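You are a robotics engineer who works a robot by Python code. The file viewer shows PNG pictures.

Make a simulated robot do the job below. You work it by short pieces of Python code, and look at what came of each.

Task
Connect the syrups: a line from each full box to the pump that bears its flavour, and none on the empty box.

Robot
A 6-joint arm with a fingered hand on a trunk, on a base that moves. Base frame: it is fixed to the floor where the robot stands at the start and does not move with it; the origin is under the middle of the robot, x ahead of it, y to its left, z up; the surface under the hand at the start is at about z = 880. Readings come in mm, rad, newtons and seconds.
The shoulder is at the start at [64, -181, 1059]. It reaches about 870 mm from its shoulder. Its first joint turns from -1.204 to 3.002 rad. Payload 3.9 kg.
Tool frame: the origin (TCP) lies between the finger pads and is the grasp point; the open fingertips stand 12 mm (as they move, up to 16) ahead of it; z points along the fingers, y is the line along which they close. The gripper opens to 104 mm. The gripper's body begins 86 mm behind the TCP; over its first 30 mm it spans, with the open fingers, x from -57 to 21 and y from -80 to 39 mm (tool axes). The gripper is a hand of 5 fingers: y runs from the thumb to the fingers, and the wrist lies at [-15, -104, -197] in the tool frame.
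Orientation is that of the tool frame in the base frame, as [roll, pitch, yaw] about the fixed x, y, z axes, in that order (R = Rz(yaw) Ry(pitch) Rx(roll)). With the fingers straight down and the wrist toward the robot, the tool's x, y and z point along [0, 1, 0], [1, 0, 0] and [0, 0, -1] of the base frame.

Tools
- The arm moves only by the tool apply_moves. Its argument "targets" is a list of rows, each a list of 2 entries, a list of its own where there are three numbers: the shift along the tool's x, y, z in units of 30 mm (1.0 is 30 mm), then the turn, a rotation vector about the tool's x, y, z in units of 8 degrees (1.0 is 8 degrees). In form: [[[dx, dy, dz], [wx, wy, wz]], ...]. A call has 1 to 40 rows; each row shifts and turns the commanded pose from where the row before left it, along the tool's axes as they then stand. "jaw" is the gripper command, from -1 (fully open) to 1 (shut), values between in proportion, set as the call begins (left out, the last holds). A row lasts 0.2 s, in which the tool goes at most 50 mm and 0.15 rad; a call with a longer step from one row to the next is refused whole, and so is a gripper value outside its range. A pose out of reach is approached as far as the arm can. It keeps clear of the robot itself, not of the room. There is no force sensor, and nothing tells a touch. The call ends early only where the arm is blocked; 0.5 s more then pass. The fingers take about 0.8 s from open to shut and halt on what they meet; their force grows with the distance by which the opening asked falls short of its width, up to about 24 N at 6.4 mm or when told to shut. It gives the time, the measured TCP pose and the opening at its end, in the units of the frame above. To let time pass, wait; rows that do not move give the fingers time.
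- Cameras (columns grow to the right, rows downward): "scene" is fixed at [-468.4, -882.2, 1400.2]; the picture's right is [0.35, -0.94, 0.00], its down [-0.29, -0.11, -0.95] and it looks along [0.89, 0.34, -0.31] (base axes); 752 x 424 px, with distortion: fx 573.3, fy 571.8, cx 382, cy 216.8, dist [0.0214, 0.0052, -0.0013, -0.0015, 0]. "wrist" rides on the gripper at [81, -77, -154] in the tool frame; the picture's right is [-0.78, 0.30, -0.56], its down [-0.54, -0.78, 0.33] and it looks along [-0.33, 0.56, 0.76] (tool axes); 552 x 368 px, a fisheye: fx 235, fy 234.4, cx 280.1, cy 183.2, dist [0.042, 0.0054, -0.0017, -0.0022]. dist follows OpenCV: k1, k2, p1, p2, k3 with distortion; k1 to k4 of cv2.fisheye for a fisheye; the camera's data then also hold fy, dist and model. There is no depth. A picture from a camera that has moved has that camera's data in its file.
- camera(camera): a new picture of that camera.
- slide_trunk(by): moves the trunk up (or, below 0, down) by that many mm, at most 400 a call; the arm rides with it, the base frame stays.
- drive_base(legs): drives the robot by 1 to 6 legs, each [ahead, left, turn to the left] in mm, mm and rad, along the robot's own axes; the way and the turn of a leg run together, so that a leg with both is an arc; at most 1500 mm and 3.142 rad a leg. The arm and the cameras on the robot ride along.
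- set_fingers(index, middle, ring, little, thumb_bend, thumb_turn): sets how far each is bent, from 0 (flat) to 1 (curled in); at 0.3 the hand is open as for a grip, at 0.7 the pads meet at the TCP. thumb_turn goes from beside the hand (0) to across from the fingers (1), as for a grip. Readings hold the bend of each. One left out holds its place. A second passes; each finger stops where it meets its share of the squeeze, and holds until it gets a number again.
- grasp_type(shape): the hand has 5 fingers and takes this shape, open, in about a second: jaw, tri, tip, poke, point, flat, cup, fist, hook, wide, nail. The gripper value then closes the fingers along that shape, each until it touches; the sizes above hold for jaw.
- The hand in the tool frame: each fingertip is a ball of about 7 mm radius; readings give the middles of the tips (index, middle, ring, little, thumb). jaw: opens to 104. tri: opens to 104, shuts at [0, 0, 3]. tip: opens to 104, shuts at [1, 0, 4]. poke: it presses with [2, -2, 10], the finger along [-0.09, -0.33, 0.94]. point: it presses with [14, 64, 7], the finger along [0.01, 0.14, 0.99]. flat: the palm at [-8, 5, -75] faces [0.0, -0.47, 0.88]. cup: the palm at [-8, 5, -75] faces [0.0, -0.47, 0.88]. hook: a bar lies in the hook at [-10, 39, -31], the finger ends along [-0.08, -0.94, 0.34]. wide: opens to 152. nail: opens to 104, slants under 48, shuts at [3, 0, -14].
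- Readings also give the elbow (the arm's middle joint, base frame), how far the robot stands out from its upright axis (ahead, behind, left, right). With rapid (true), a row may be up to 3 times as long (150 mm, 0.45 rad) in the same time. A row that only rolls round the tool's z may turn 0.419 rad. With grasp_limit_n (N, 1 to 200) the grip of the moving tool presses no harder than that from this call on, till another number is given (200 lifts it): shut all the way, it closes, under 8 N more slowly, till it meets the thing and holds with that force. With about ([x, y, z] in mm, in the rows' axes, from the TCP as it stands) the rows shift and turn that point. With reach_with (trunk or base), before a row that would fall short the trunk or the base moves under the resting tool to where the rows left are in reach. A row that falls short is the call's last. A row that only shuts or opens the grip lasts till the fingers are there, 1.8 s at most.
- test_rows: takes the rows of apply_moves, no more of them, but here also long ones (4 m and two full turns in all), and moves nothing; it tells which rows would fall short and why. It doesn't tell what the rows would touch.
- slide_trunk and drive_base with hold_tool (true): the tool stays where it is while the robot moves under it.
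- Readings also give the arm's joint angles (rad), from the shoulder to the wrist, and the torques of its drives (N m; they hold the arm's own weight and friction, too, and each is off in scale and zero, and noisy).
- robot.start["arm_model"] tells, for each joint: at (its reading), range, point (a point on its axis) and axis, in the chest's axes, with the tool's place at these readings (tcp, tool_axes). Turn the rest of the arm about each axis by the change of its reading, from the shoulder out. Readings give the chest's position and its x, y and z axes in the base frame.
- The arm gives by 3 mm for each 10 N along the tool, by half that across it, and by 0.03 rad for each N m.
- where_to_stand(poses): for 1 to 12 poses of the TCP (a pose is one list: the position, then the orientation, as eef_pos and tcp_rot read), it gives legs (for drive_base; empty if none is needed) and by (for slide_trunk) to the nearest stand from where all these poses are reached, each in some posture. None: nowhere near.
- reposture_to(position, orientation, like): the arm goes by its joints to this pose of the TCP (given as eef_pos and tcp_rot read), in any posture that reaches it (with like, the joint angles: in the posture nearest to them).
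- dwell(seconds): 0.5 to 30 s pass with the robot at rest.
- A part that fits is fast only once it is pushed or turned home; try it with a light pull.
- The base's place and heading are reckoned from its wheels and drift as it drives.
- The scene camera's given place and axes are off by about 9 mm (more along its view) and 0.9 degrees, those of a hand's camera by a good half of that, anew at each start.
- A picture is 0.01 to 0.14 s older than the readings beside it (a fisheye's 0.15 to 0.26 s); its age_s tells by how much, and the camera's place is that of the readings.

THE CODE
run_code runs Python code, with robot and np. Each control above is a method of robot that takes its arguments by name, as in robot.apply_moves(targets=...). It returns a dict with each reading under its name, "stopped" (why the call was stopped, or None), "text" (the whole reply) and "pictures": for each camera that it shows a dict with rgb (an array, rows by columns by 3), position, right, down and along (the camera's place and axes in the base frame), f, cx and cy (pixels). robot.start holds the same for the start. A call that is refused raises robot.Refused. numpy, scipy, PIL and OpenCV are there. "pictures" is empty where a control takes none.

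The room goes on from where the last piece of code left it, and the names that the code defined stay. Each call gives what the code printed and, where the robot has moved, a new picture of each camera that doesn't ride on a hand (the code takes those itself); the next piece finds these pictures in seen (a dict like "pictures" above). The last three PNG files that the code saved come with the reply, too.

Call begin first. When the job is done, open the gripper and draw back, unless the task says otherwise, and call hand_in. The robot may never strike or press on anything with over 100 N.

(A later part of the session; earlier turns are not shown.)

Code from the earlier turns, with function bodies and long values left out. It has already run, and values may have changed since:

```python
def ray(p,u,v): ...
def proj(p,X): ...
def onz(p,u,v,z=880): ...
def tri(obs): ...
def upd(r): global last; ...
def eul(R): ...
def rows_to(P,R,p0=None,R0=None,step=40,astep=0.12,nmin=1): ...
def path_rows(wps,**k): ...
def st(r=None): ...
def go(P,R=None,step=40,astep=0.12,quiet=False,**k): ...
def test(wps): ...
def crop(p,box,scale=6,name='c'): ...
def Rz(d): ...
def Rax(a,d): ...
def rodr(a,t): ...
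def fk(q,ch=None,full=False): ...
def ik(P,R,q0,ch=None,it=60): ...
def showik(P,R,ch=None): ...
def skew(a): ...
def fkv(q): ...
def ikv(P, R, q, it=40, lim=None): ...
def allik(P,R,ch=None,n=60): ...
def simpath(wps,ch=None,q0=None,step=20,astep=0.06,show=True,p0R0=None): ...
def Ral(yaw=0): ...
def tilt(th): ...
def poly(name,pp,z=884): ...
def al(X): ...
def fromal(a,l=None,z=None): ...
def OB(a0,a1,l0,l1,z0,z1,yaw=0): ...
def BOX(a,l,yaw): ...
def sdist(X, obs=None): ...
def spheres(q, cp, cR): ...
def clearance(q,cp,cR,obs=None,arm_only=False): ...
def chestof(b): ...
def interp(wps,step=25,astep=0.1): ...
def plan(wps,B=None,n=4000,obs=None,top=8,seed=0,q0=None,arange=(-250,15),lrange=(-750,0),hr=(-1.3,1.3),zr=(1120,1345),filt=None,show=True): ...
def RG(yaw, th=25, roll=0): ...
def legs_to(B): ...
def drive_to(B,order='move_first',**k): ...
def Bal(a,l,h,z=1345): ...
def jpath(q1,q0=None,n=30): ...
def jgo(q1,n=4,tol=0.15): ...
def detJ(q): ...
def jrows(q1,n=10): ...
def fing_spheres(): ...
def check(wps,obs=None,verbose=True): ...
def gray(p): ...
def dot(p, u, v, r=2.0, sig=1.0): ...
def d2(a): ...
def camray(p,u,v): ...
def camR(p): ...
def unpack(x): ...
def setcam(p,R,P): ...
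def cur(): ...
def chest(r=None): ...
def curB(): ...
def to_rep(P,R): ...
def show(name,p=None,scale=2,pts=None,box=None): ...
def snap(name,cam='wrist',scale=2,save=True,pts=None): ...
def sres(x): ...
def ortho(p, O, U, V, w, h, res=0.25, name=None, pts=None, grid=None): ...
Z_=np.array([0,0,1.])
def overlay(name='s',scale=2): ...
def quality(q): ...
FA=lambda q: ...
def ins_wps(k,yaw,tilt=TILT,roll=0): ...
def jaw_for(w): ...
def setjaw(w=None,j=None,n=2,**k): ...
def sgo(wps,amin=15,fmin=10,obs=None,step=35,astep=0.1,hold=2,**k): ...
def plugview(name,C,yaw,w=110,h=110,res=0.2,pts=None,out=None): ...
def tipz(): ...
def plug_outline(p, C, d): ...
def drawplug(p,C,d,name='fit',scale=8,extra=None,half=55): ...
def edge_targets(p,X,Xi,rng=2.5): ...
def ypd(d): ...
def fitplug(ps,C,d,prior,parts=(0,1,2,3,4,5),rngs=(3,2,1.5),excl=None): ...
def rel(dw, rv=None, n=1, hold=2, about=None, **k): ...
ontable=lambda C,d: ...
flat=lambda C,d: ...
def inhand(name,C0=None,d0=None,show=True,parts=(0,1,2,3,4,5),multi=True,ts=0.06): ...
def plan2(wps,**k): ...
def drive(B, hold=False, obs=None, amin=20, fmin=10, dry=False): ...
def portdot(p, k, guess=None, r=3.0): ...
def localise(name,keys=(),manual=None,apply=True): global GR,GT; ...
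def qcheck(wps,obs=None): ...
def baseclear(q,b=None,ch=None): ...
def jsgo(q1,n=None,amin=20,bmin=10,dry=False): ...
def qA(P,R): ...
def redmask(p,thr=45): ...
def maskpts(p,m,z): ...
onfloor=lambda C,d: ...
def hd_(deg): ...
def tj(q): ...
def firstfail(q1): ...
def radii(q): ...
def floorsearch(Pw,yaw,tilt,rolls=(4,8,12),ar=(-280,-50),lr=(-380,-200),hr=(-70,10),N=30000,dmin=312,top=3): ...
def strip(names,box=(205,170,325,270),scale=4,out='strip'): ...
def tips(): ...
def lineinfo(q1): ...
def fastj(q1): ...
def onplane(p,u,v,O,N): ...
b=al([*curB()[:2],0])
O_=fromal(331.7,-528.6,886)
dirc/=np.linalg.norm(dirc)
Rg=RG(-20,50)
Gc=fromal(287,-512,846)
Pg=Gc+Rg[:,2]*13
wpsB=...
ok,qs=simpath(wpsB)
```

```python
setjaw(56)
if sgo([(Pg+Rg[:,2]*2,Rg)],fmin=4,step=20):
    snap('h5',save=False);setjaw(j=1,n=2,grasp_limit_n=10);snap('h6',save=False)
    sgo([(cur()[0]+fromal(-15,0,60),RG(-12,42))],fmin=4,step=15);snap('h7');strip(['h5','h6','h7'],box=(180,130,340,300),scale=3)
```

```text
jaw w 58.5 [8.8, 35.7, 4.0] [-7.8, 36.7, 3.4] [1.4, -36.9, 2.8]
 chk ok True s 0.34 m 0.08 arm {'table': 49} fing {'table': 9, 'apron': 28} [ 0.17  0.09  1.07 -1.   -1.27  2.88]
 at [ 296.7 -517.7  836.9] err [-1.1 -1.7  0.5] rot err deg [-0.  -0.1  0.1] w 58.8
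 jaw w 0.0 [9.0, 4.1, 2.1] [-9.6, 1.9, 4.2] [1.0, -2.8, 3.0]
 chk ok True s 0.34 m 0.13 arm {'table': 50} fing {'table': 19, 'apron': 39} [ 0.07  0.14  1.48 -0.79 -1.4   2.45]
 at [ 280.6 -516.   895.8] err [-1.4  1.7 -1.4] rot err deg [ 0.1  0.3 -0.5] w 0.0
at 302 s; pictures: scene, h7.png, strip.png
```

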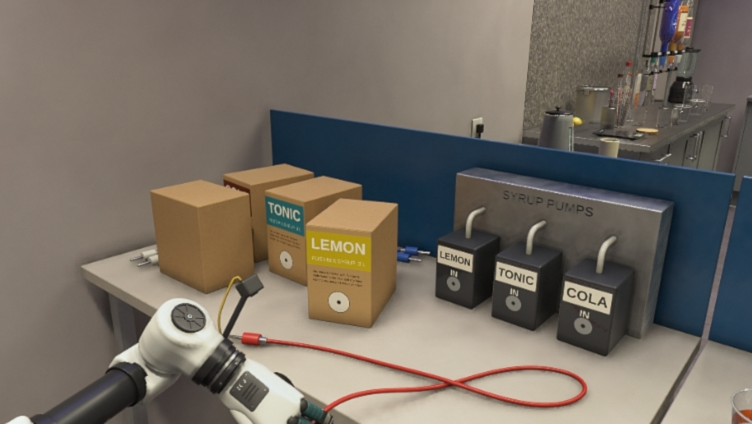

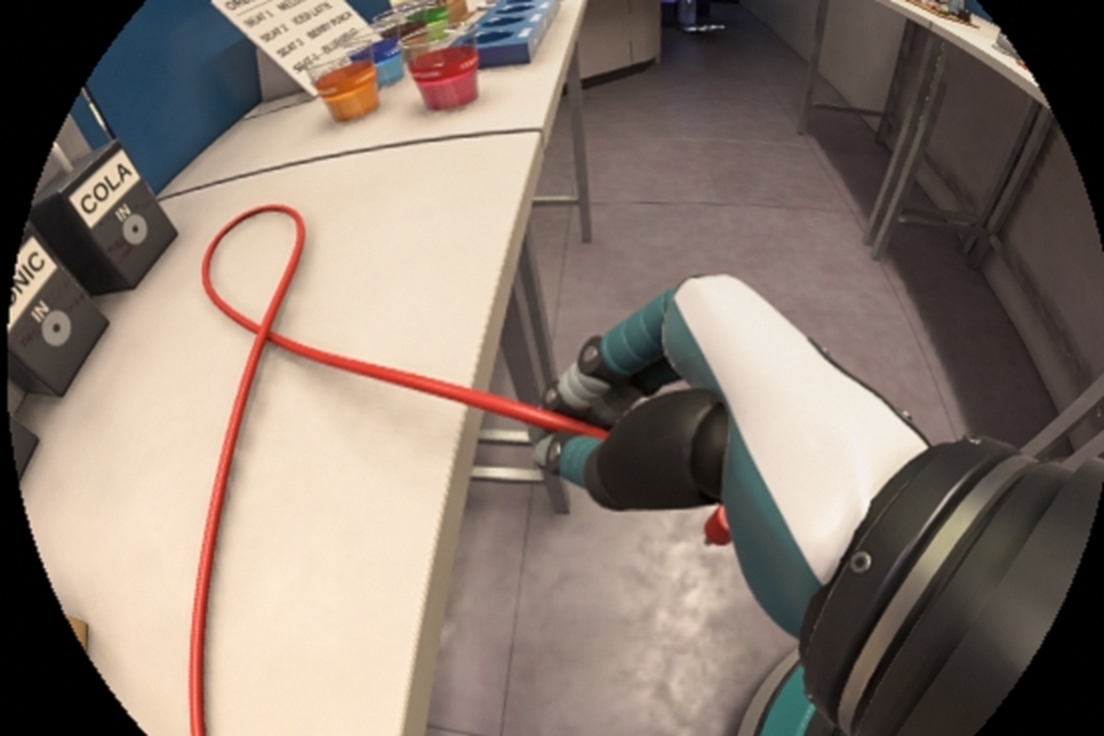

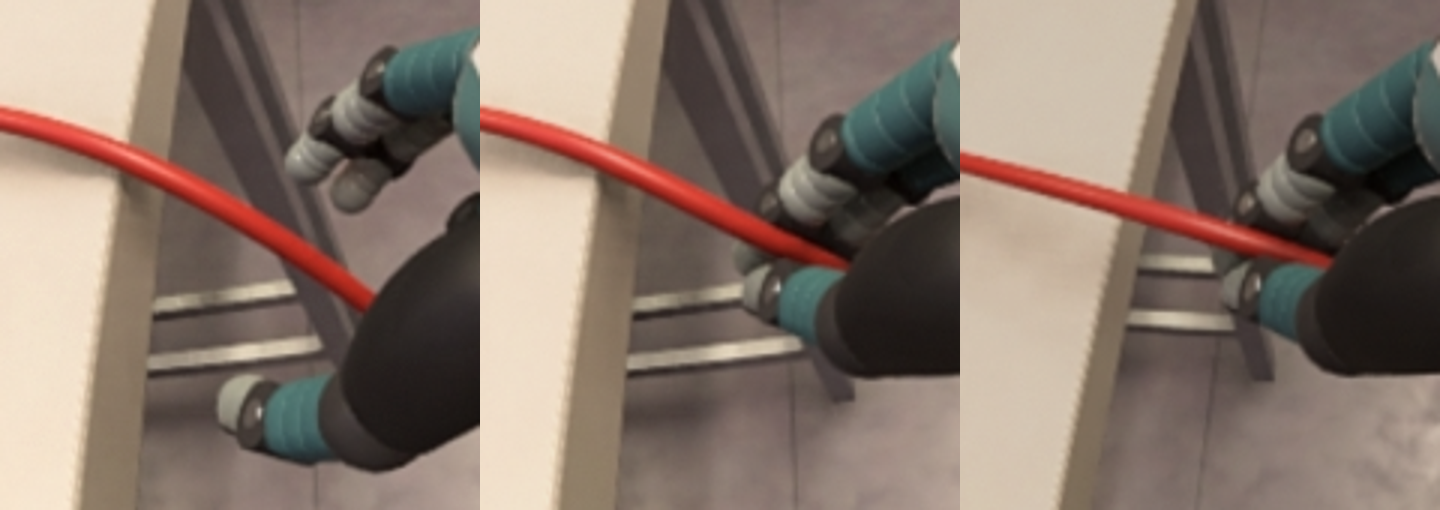

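```python
sgo([(fromal(305,-530,980),RG(0,20)),(fromal(380,-590,1100),RG(25,5)),(fromal(430,-670,1110),RG(55,5))],step=25,astep=0.07);snap('h8')
```

```text
chk ok True s 0.25 m 0.20 arm {} fing {'table': 37} [ 0.74  0.75  1.17  0.27 -1.42  0.62]
 at [ 432.4 -668.2 1111.8] err [2.4 1.8 1.8] rot err deg [-0.2  0.2  0.5] w 0.0
at 310 s; pictures: scene, h8.png
```

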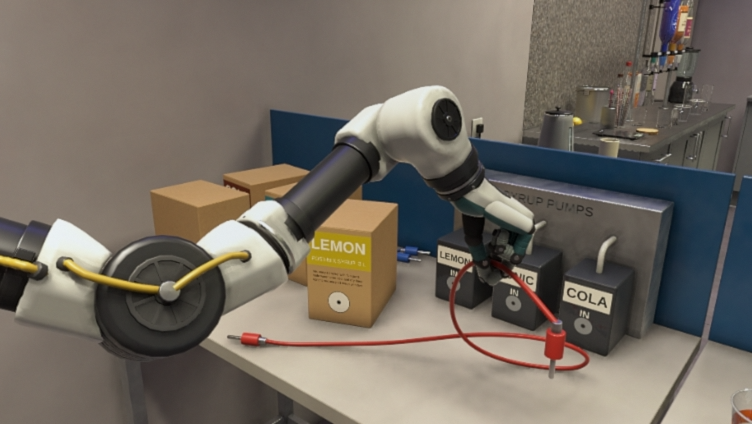

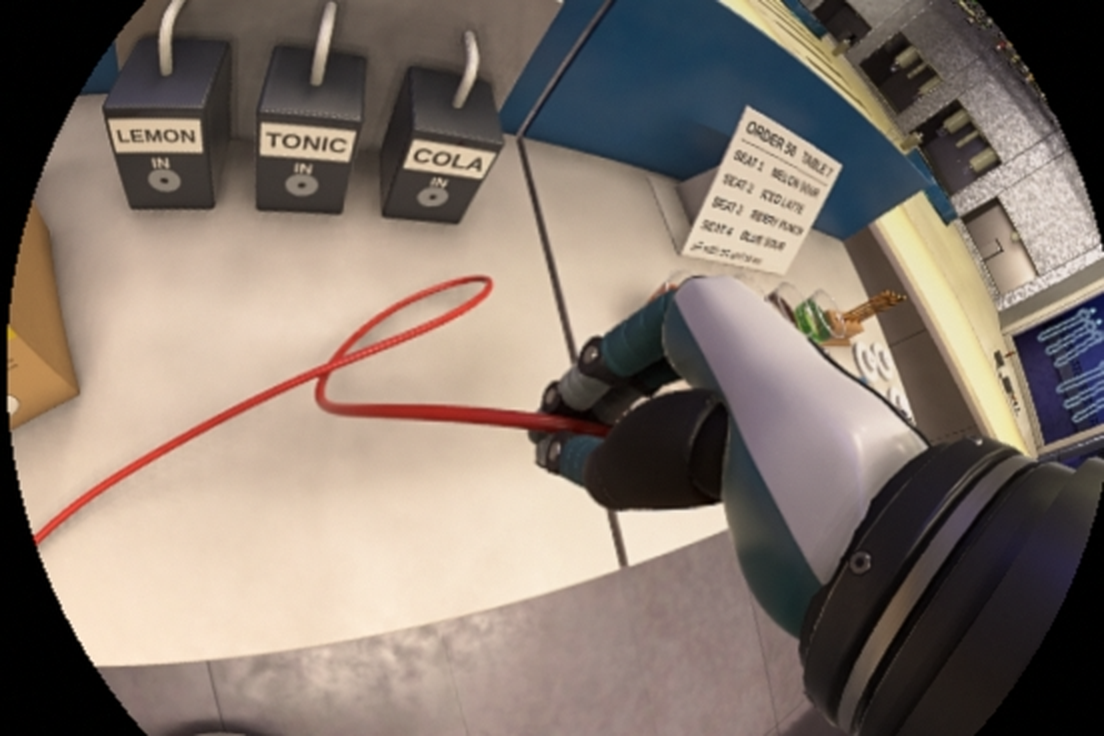

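```python
sgo([(fromal(390,-600,1140),RG(20,5)),(fromal(380,-520,1150),RG(-5,5,15))],step=25,astep=0.07);snap('h9');snap('s','scene')
```

```text
IK FAIL at [ 384.4 -555.6 1145.6] [ 0.91  0.43  0.    1.24 -0.26 -2.01  1.37]
 chk ok False s 0.25 m 0.01 arm {} fing {} [ 0.89  0.44  1.25 -0.26 -1.99  1.32]
NOT MOVED
at 312 s; pictures: h9.png, s.png
```

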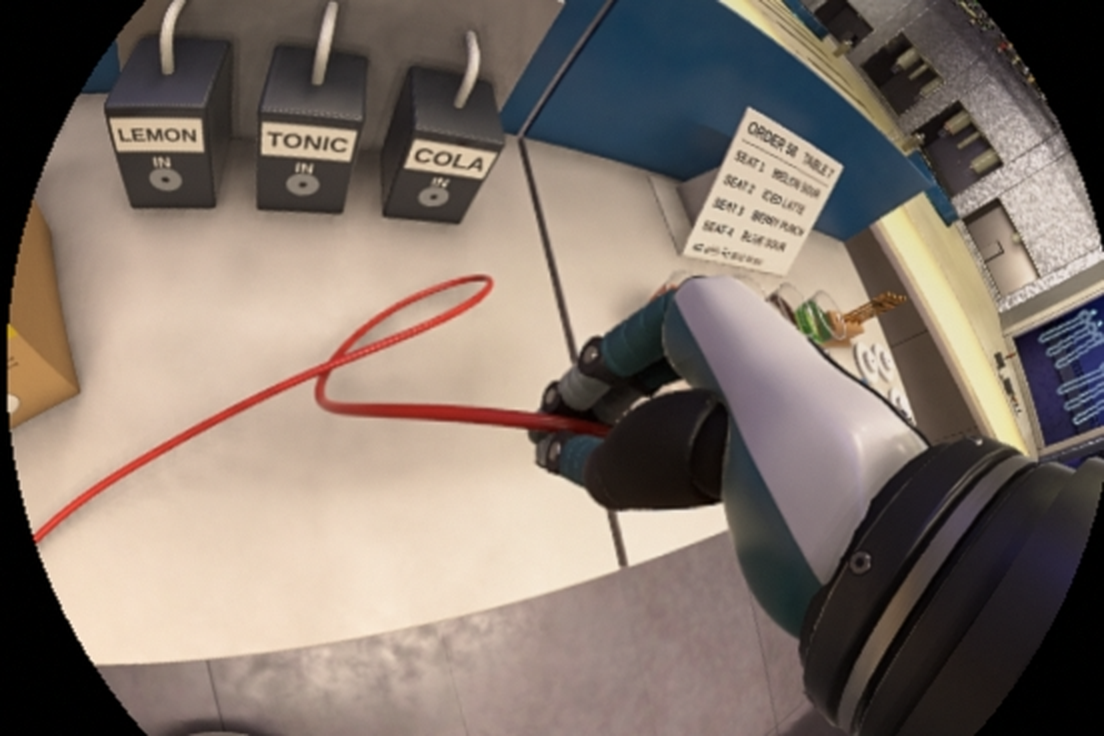

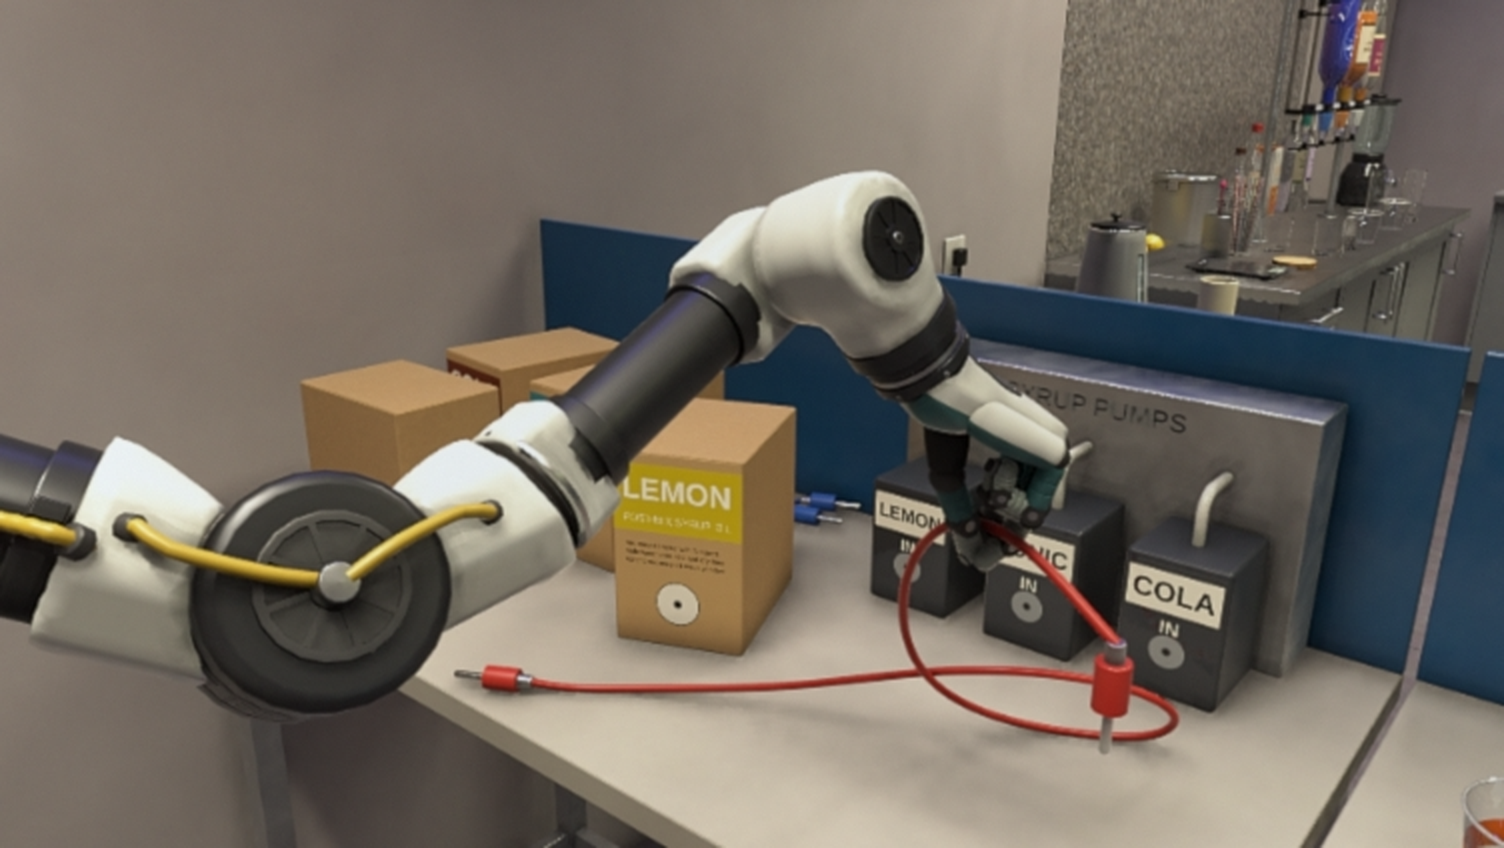

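```python
sgo([(fromal(410,-630,1170),RG(25,20)),(fromal(380,-560,1170),RG(0,38,0))],step=25,astep=0.07);snap('h9');snap('s','scene')
```

```text
chk ok True s 0.25 m 0.20 arm {} fing {} [ 0.57  0.45  1.7  -0.38 -1.8   1.78]
 at [ 380.  -560.9 1168.8] err [-0.  -0.9 -1.2] rot err deg [ 0.2 -0.3 -0.1] w 0.0
at 317 s; pictures: scene, h9.png, s.png
```

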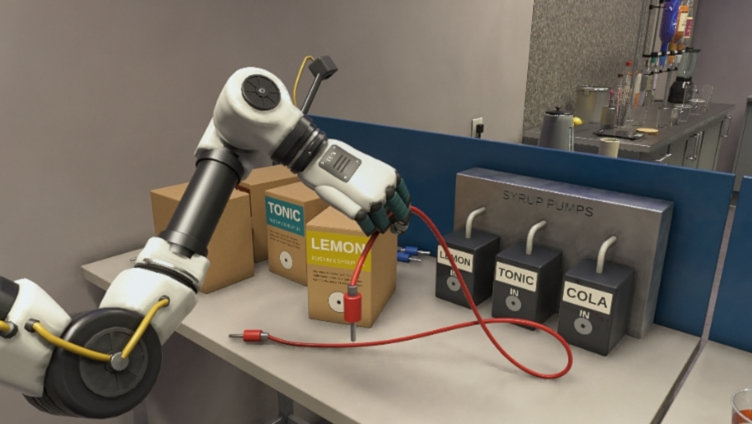

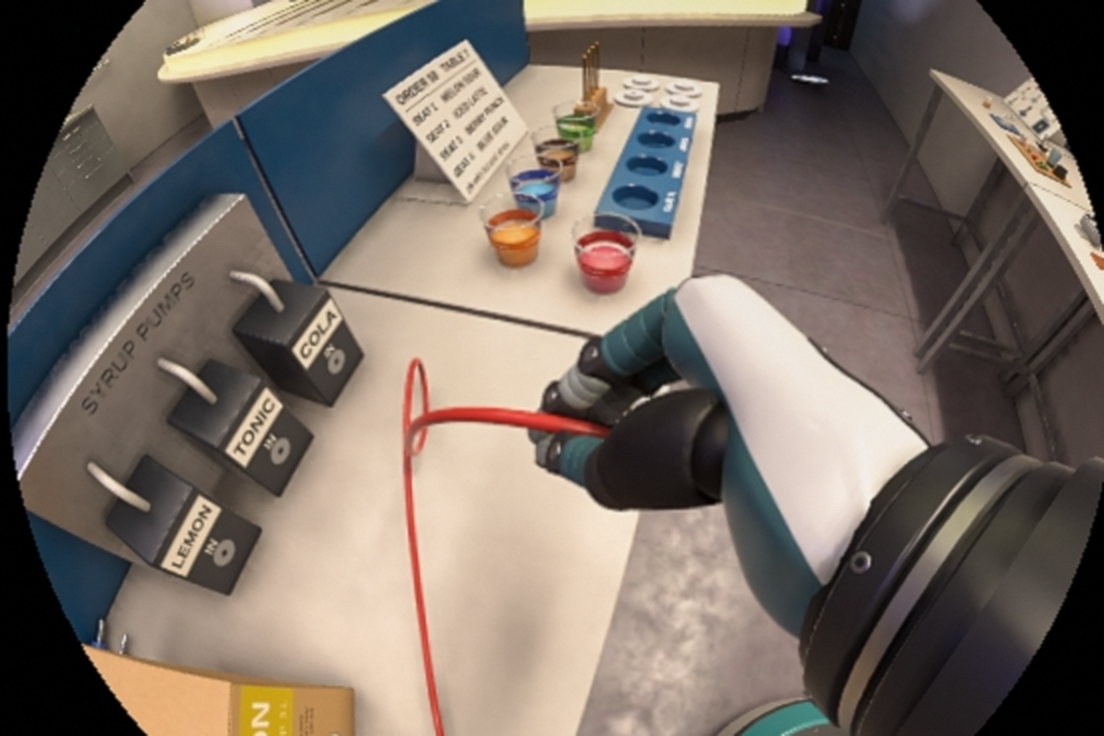

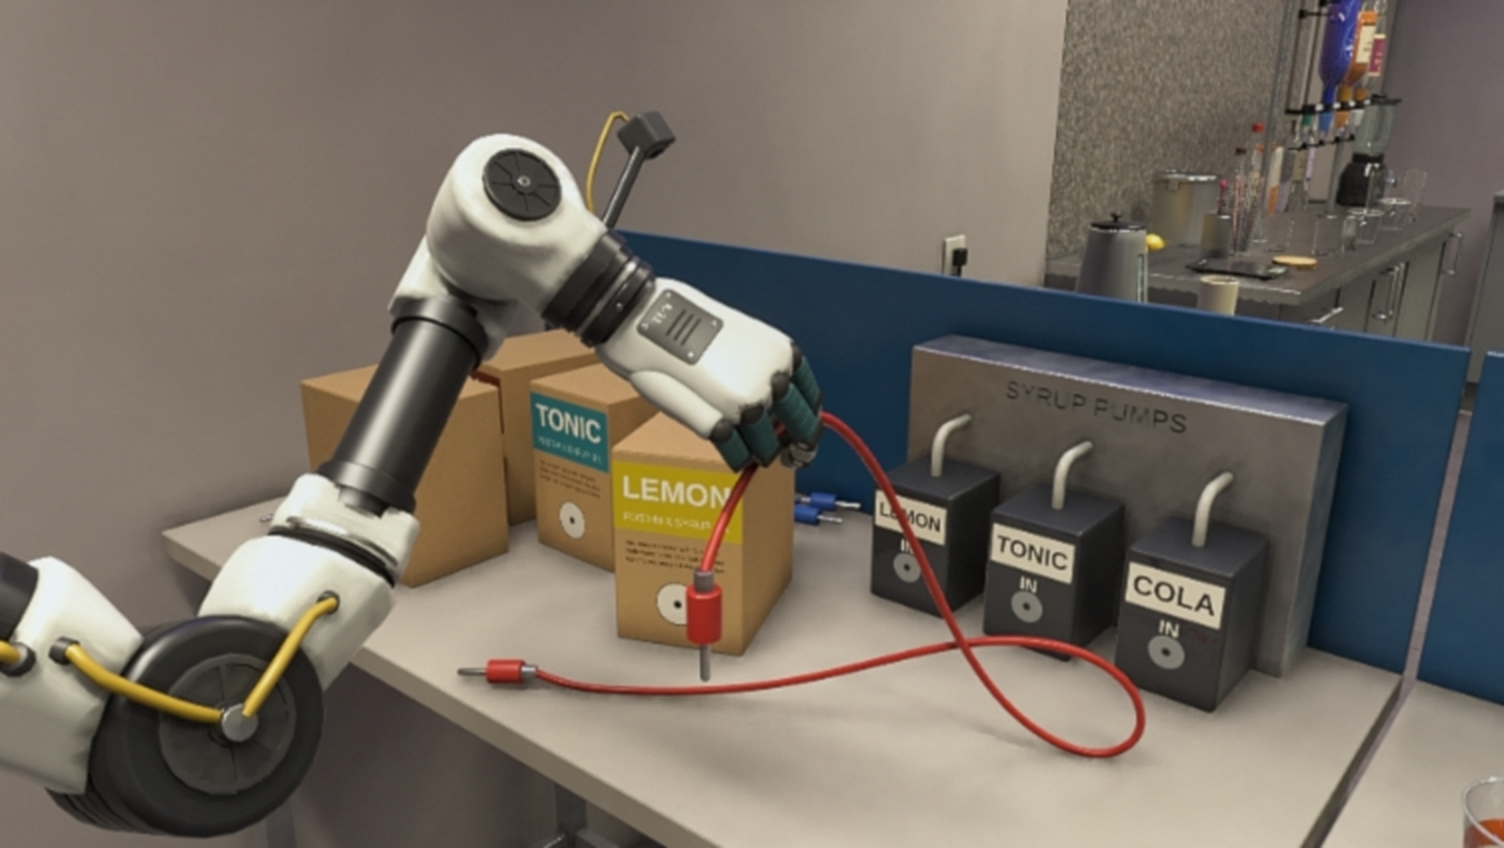

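```python
sgo([(fromal(340,-590,1215),RG(0,42,0))],step=15,astep=0.07);snap('s1','scene')
sgo([(fromal(310,-620,1215),RG(0,42,0))],step=15,astep=0.07);snap('h9');snap('s','scene')
```

```text
chk ok True s 0.23 m 0.09 arm {} fing {} [ 0.47  0.66  1.94 -0.2  -1.92  1.87]
 at [ 338.9 -589.7 1215.5] err [-1.1  0.3  0.5] rot err deg [-0.2  0.5 -0.1] w 0.0
 chk ok True s 0.06 m 0.07 arm {} fing {} [ 0.19  1.05  2.11  0.2  -1.91  2.26]
 at [ 308.8 -622.  1215.8] err [-1.2 -2.   0.8] rot err deg [-0.1 -0.6 -0.2] w 0.0
at 322 s; pictures: scene, s1.png, h9.png, s.png
```

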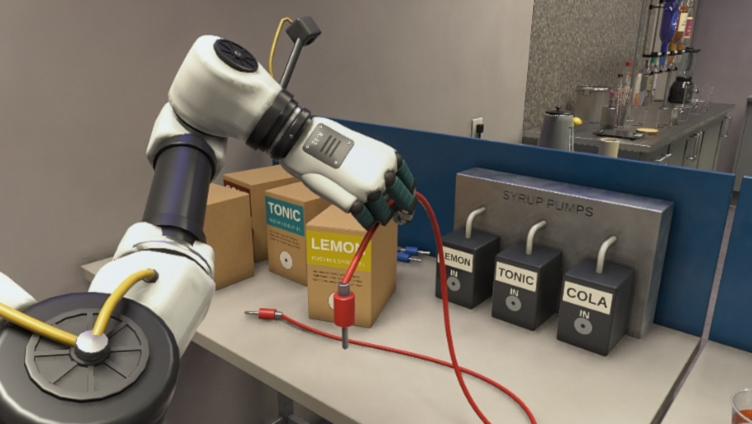

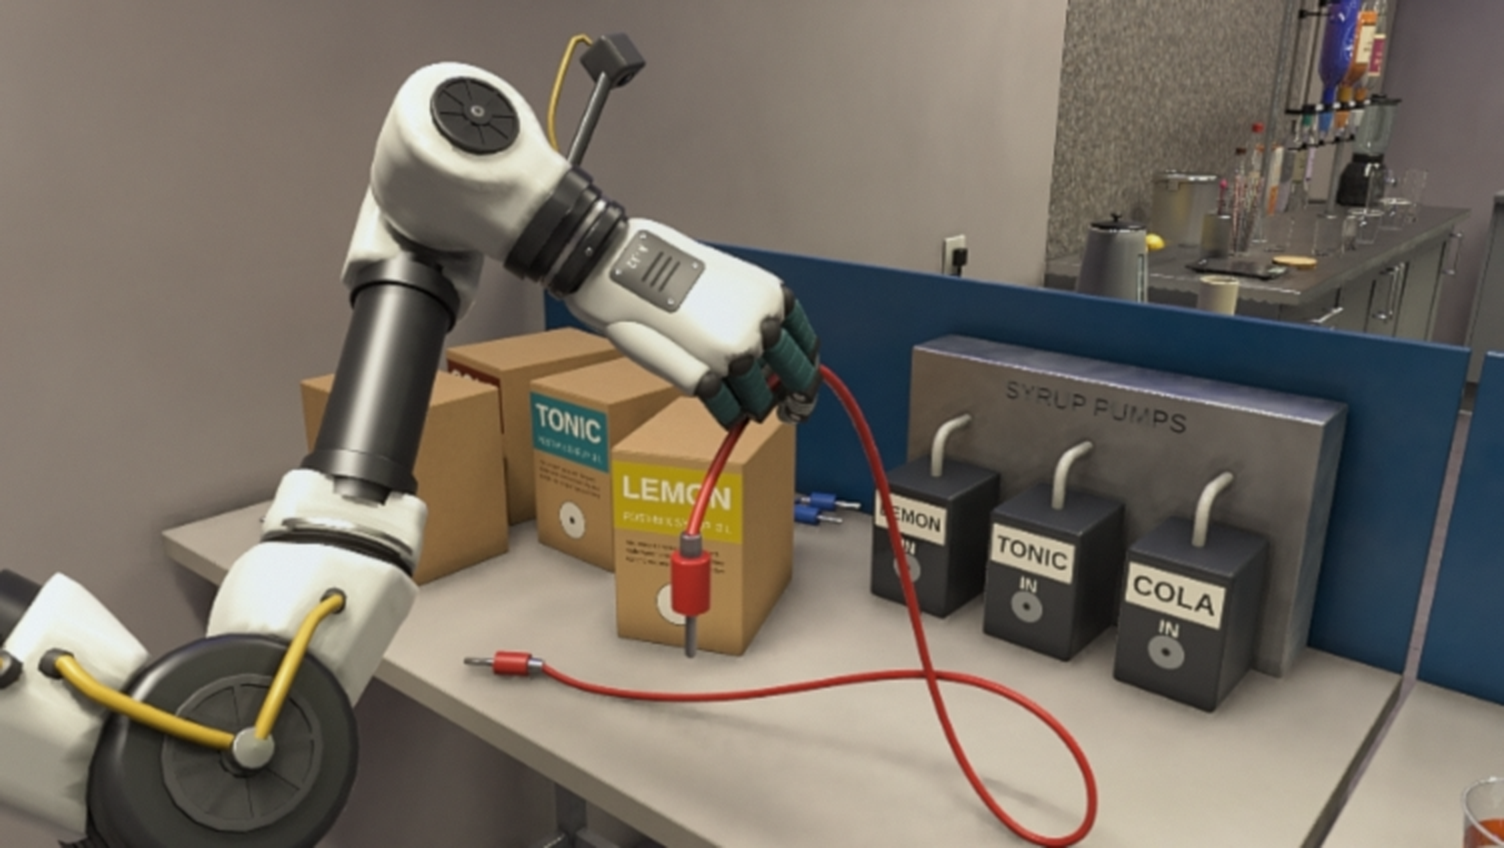

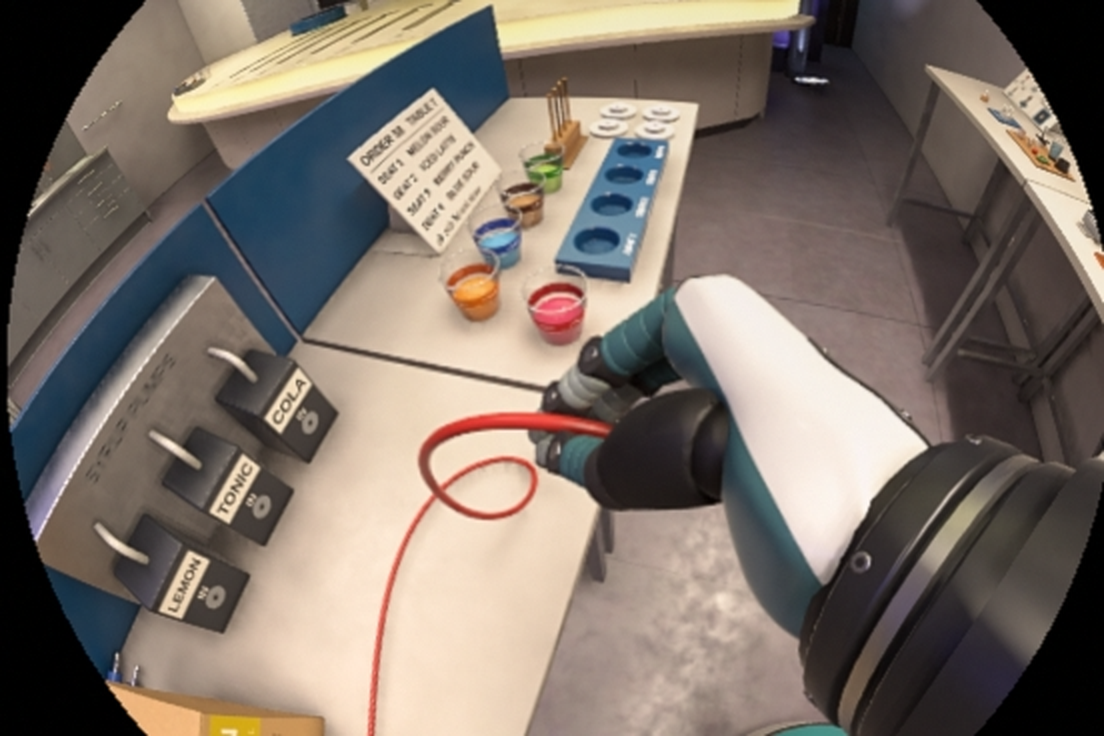

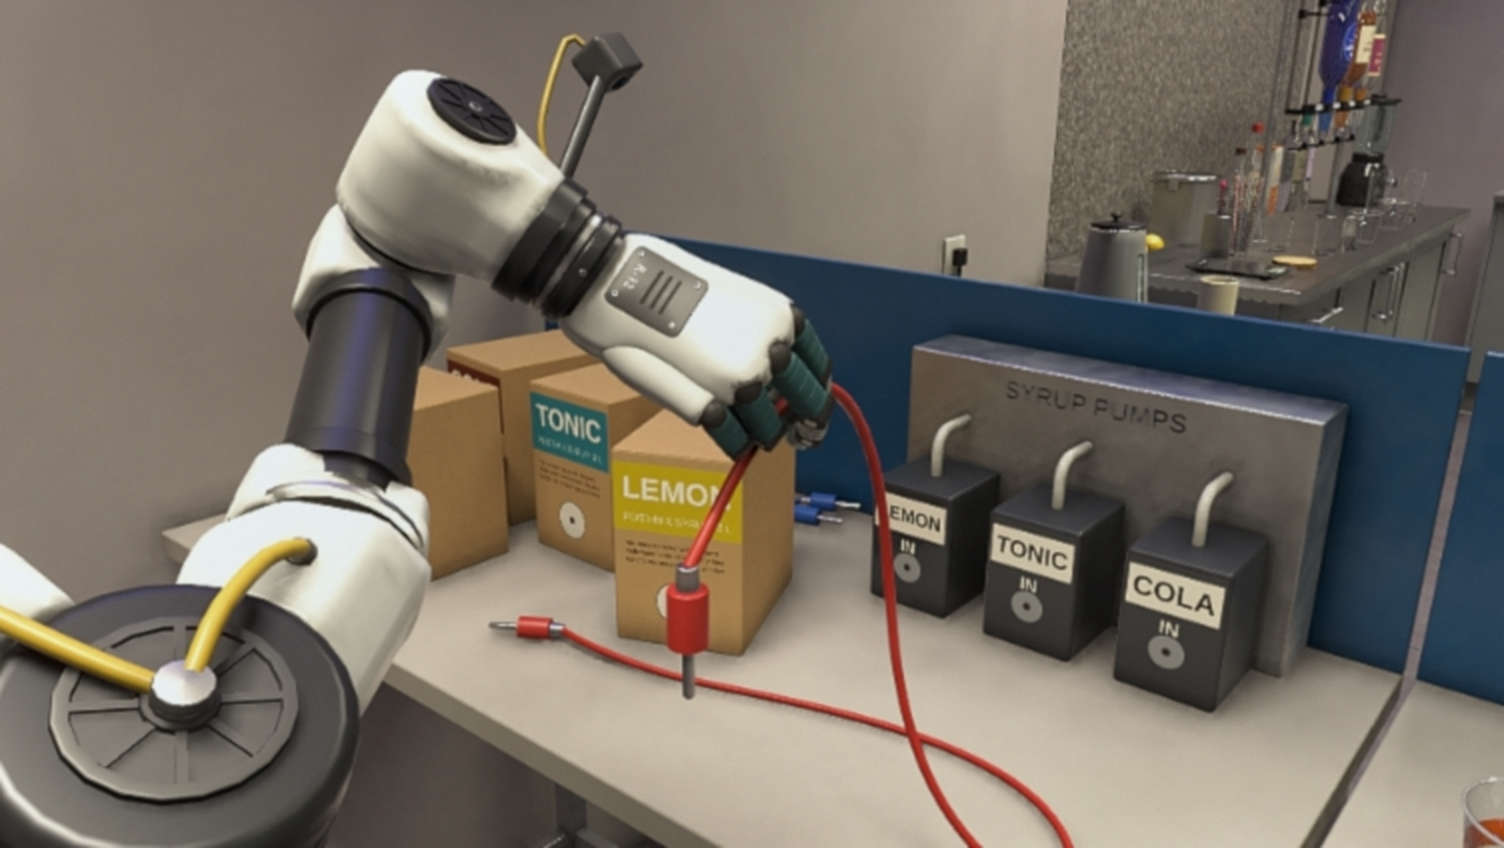

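```python
sgo([(fromal(370,-600,1190),RG(20,30))],step=20)
b=al([*curB()[:2],0]);drive(Bal(-130,b[1]-30,curB()[2]));snap('s1','scene')
sgo([(fromal(560,-620,1120),RG(70,10))],step=20,astep=0.07);snap('h9');snap('s','scene')
```

```text
chk ok True s 0.05 m 0.11 arm {} fing {} [ 0.46  0.82  1.83  0.19 -1.77  1.64]
 at [ 370.7 -596.4 1188.3] err [ 0.7  3.6 -1.7] rot err deg [0.2 0.2 0.3] w 0.0
 drive chk s 0.21 m 0.24 {} {} tcp end [ 508.1 -628.2 1193.5] [ 0.47  0.81  1.83  0.18 -1.77  1.62]
 base [-131.  -273.4] -0.005 tcp [ 512.7 -629.4 1186.3] stop None w 0.0
 chk ok True s 0.21 m 0.24 arm {} fing {} [ 0.62  0.77  1.45  0.5  -1.47  0.58]
 at [ 560.  -618.5 1122.9] err [-0.   1.5  2.9] rot err deg [0.1 0.  0. ] w 0.0
at 333 s; pictures: scene, s1.png, h9.png, s.png
```

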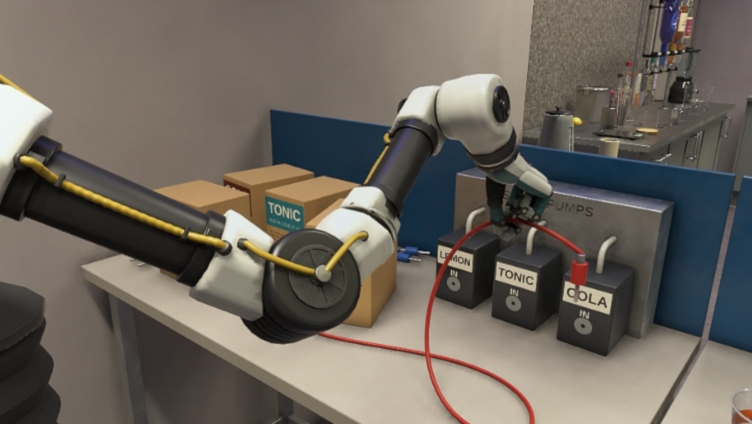

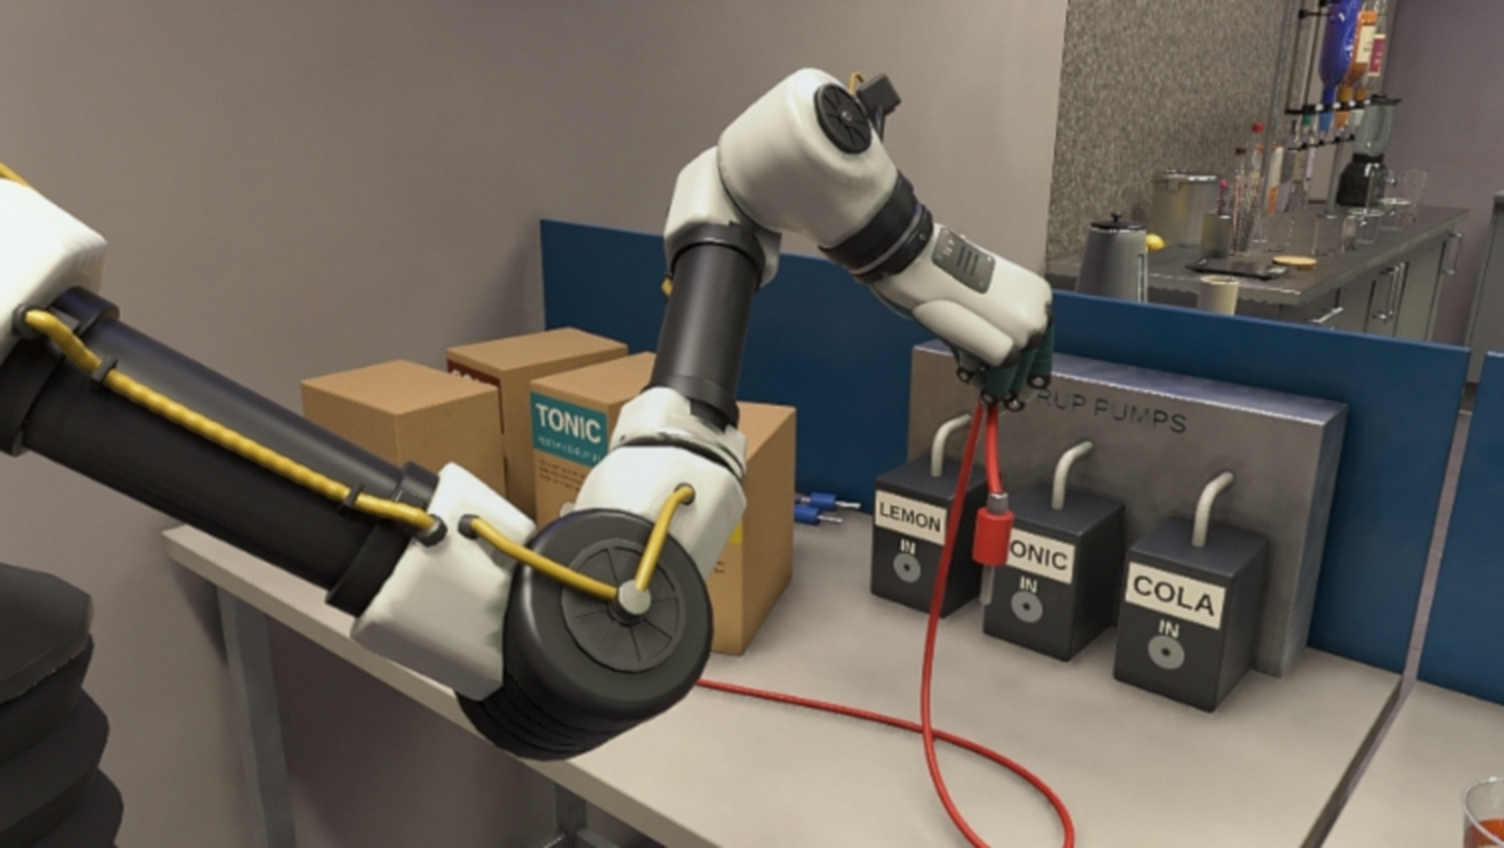

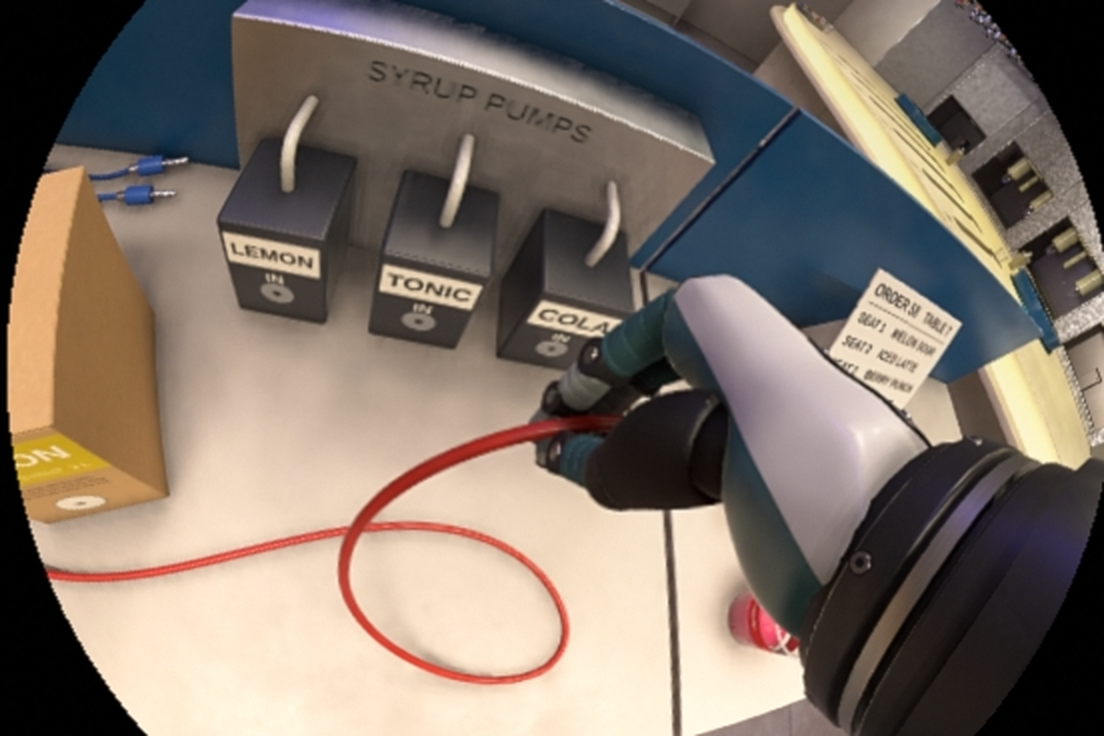

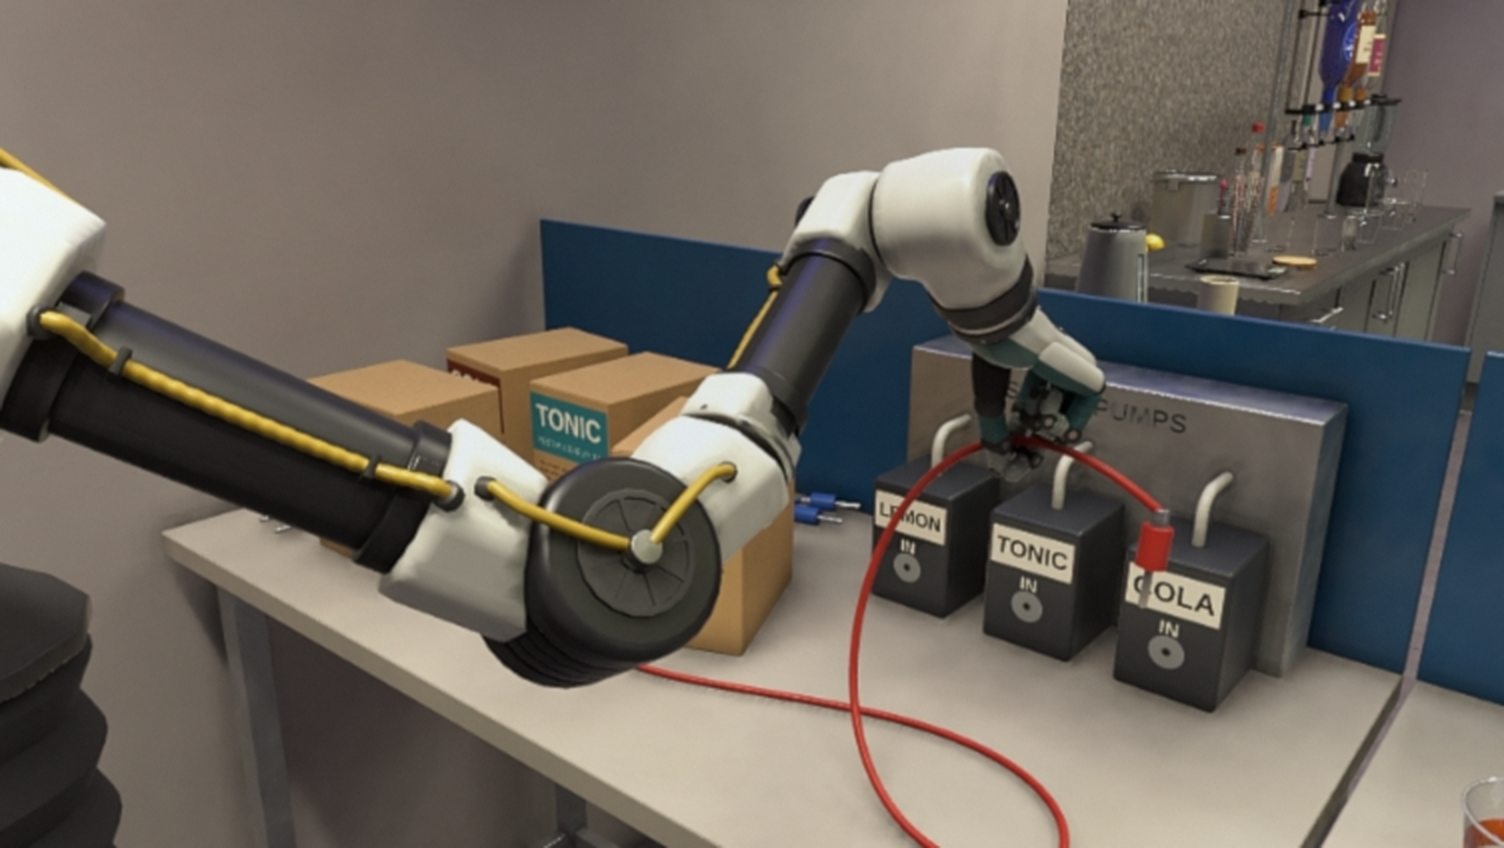

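```python
localise('h9',['pl','pt'])
sgo([(fromal(615,-650,1030),RG(85,5)),(fromal(625,-620,975),RG(85,5))],step=15,astep=0.07);snap('s1','scene')
sgo([(fromal(630,-585,930),RG(85,5)),(fromal(630,-580,905),RG(85,5))],step=15,astep=0.07,fmin=5);snap('h9');snap('s','scene')
```

```text
pl sc 0.62 off [-0.  -1.4  0.7]
   pt sc 0.61 off [ 0.  -1.8  0.5]
 localise base shift [-0.3  0.8 -0.3] yaw 0.05 tcp shift [-0.   1.4 -0.3] res px [[0.1, 0.0], [-0.1, -0.0]]
 chk ok True s 0.11 m 0.53 arm {'pumps': 47} fing {} [ 0.93  0.56  0.58  0.43 -0.95 -0.05]
 at [ 625.  -621.9  973.4] err [-0.  -1.9 -1.6] rot err deg [-0.1 -0.   0.1] w 0.0
 IK FAIL at [ 630.  -582.5  917.5] [ 0.94  0.47  0.    0.43  0.37 -0.78 -0.04]
 chk ok False s 0.01 m 0.24 arm {'pumps': 37} fing {'table': 8} [ 1.05  0.47  0.28  0.37 -0.74 -0.09]
NOT MOVED
at 338 s; pictures: scene, s1.png, h9.png, s.png
```

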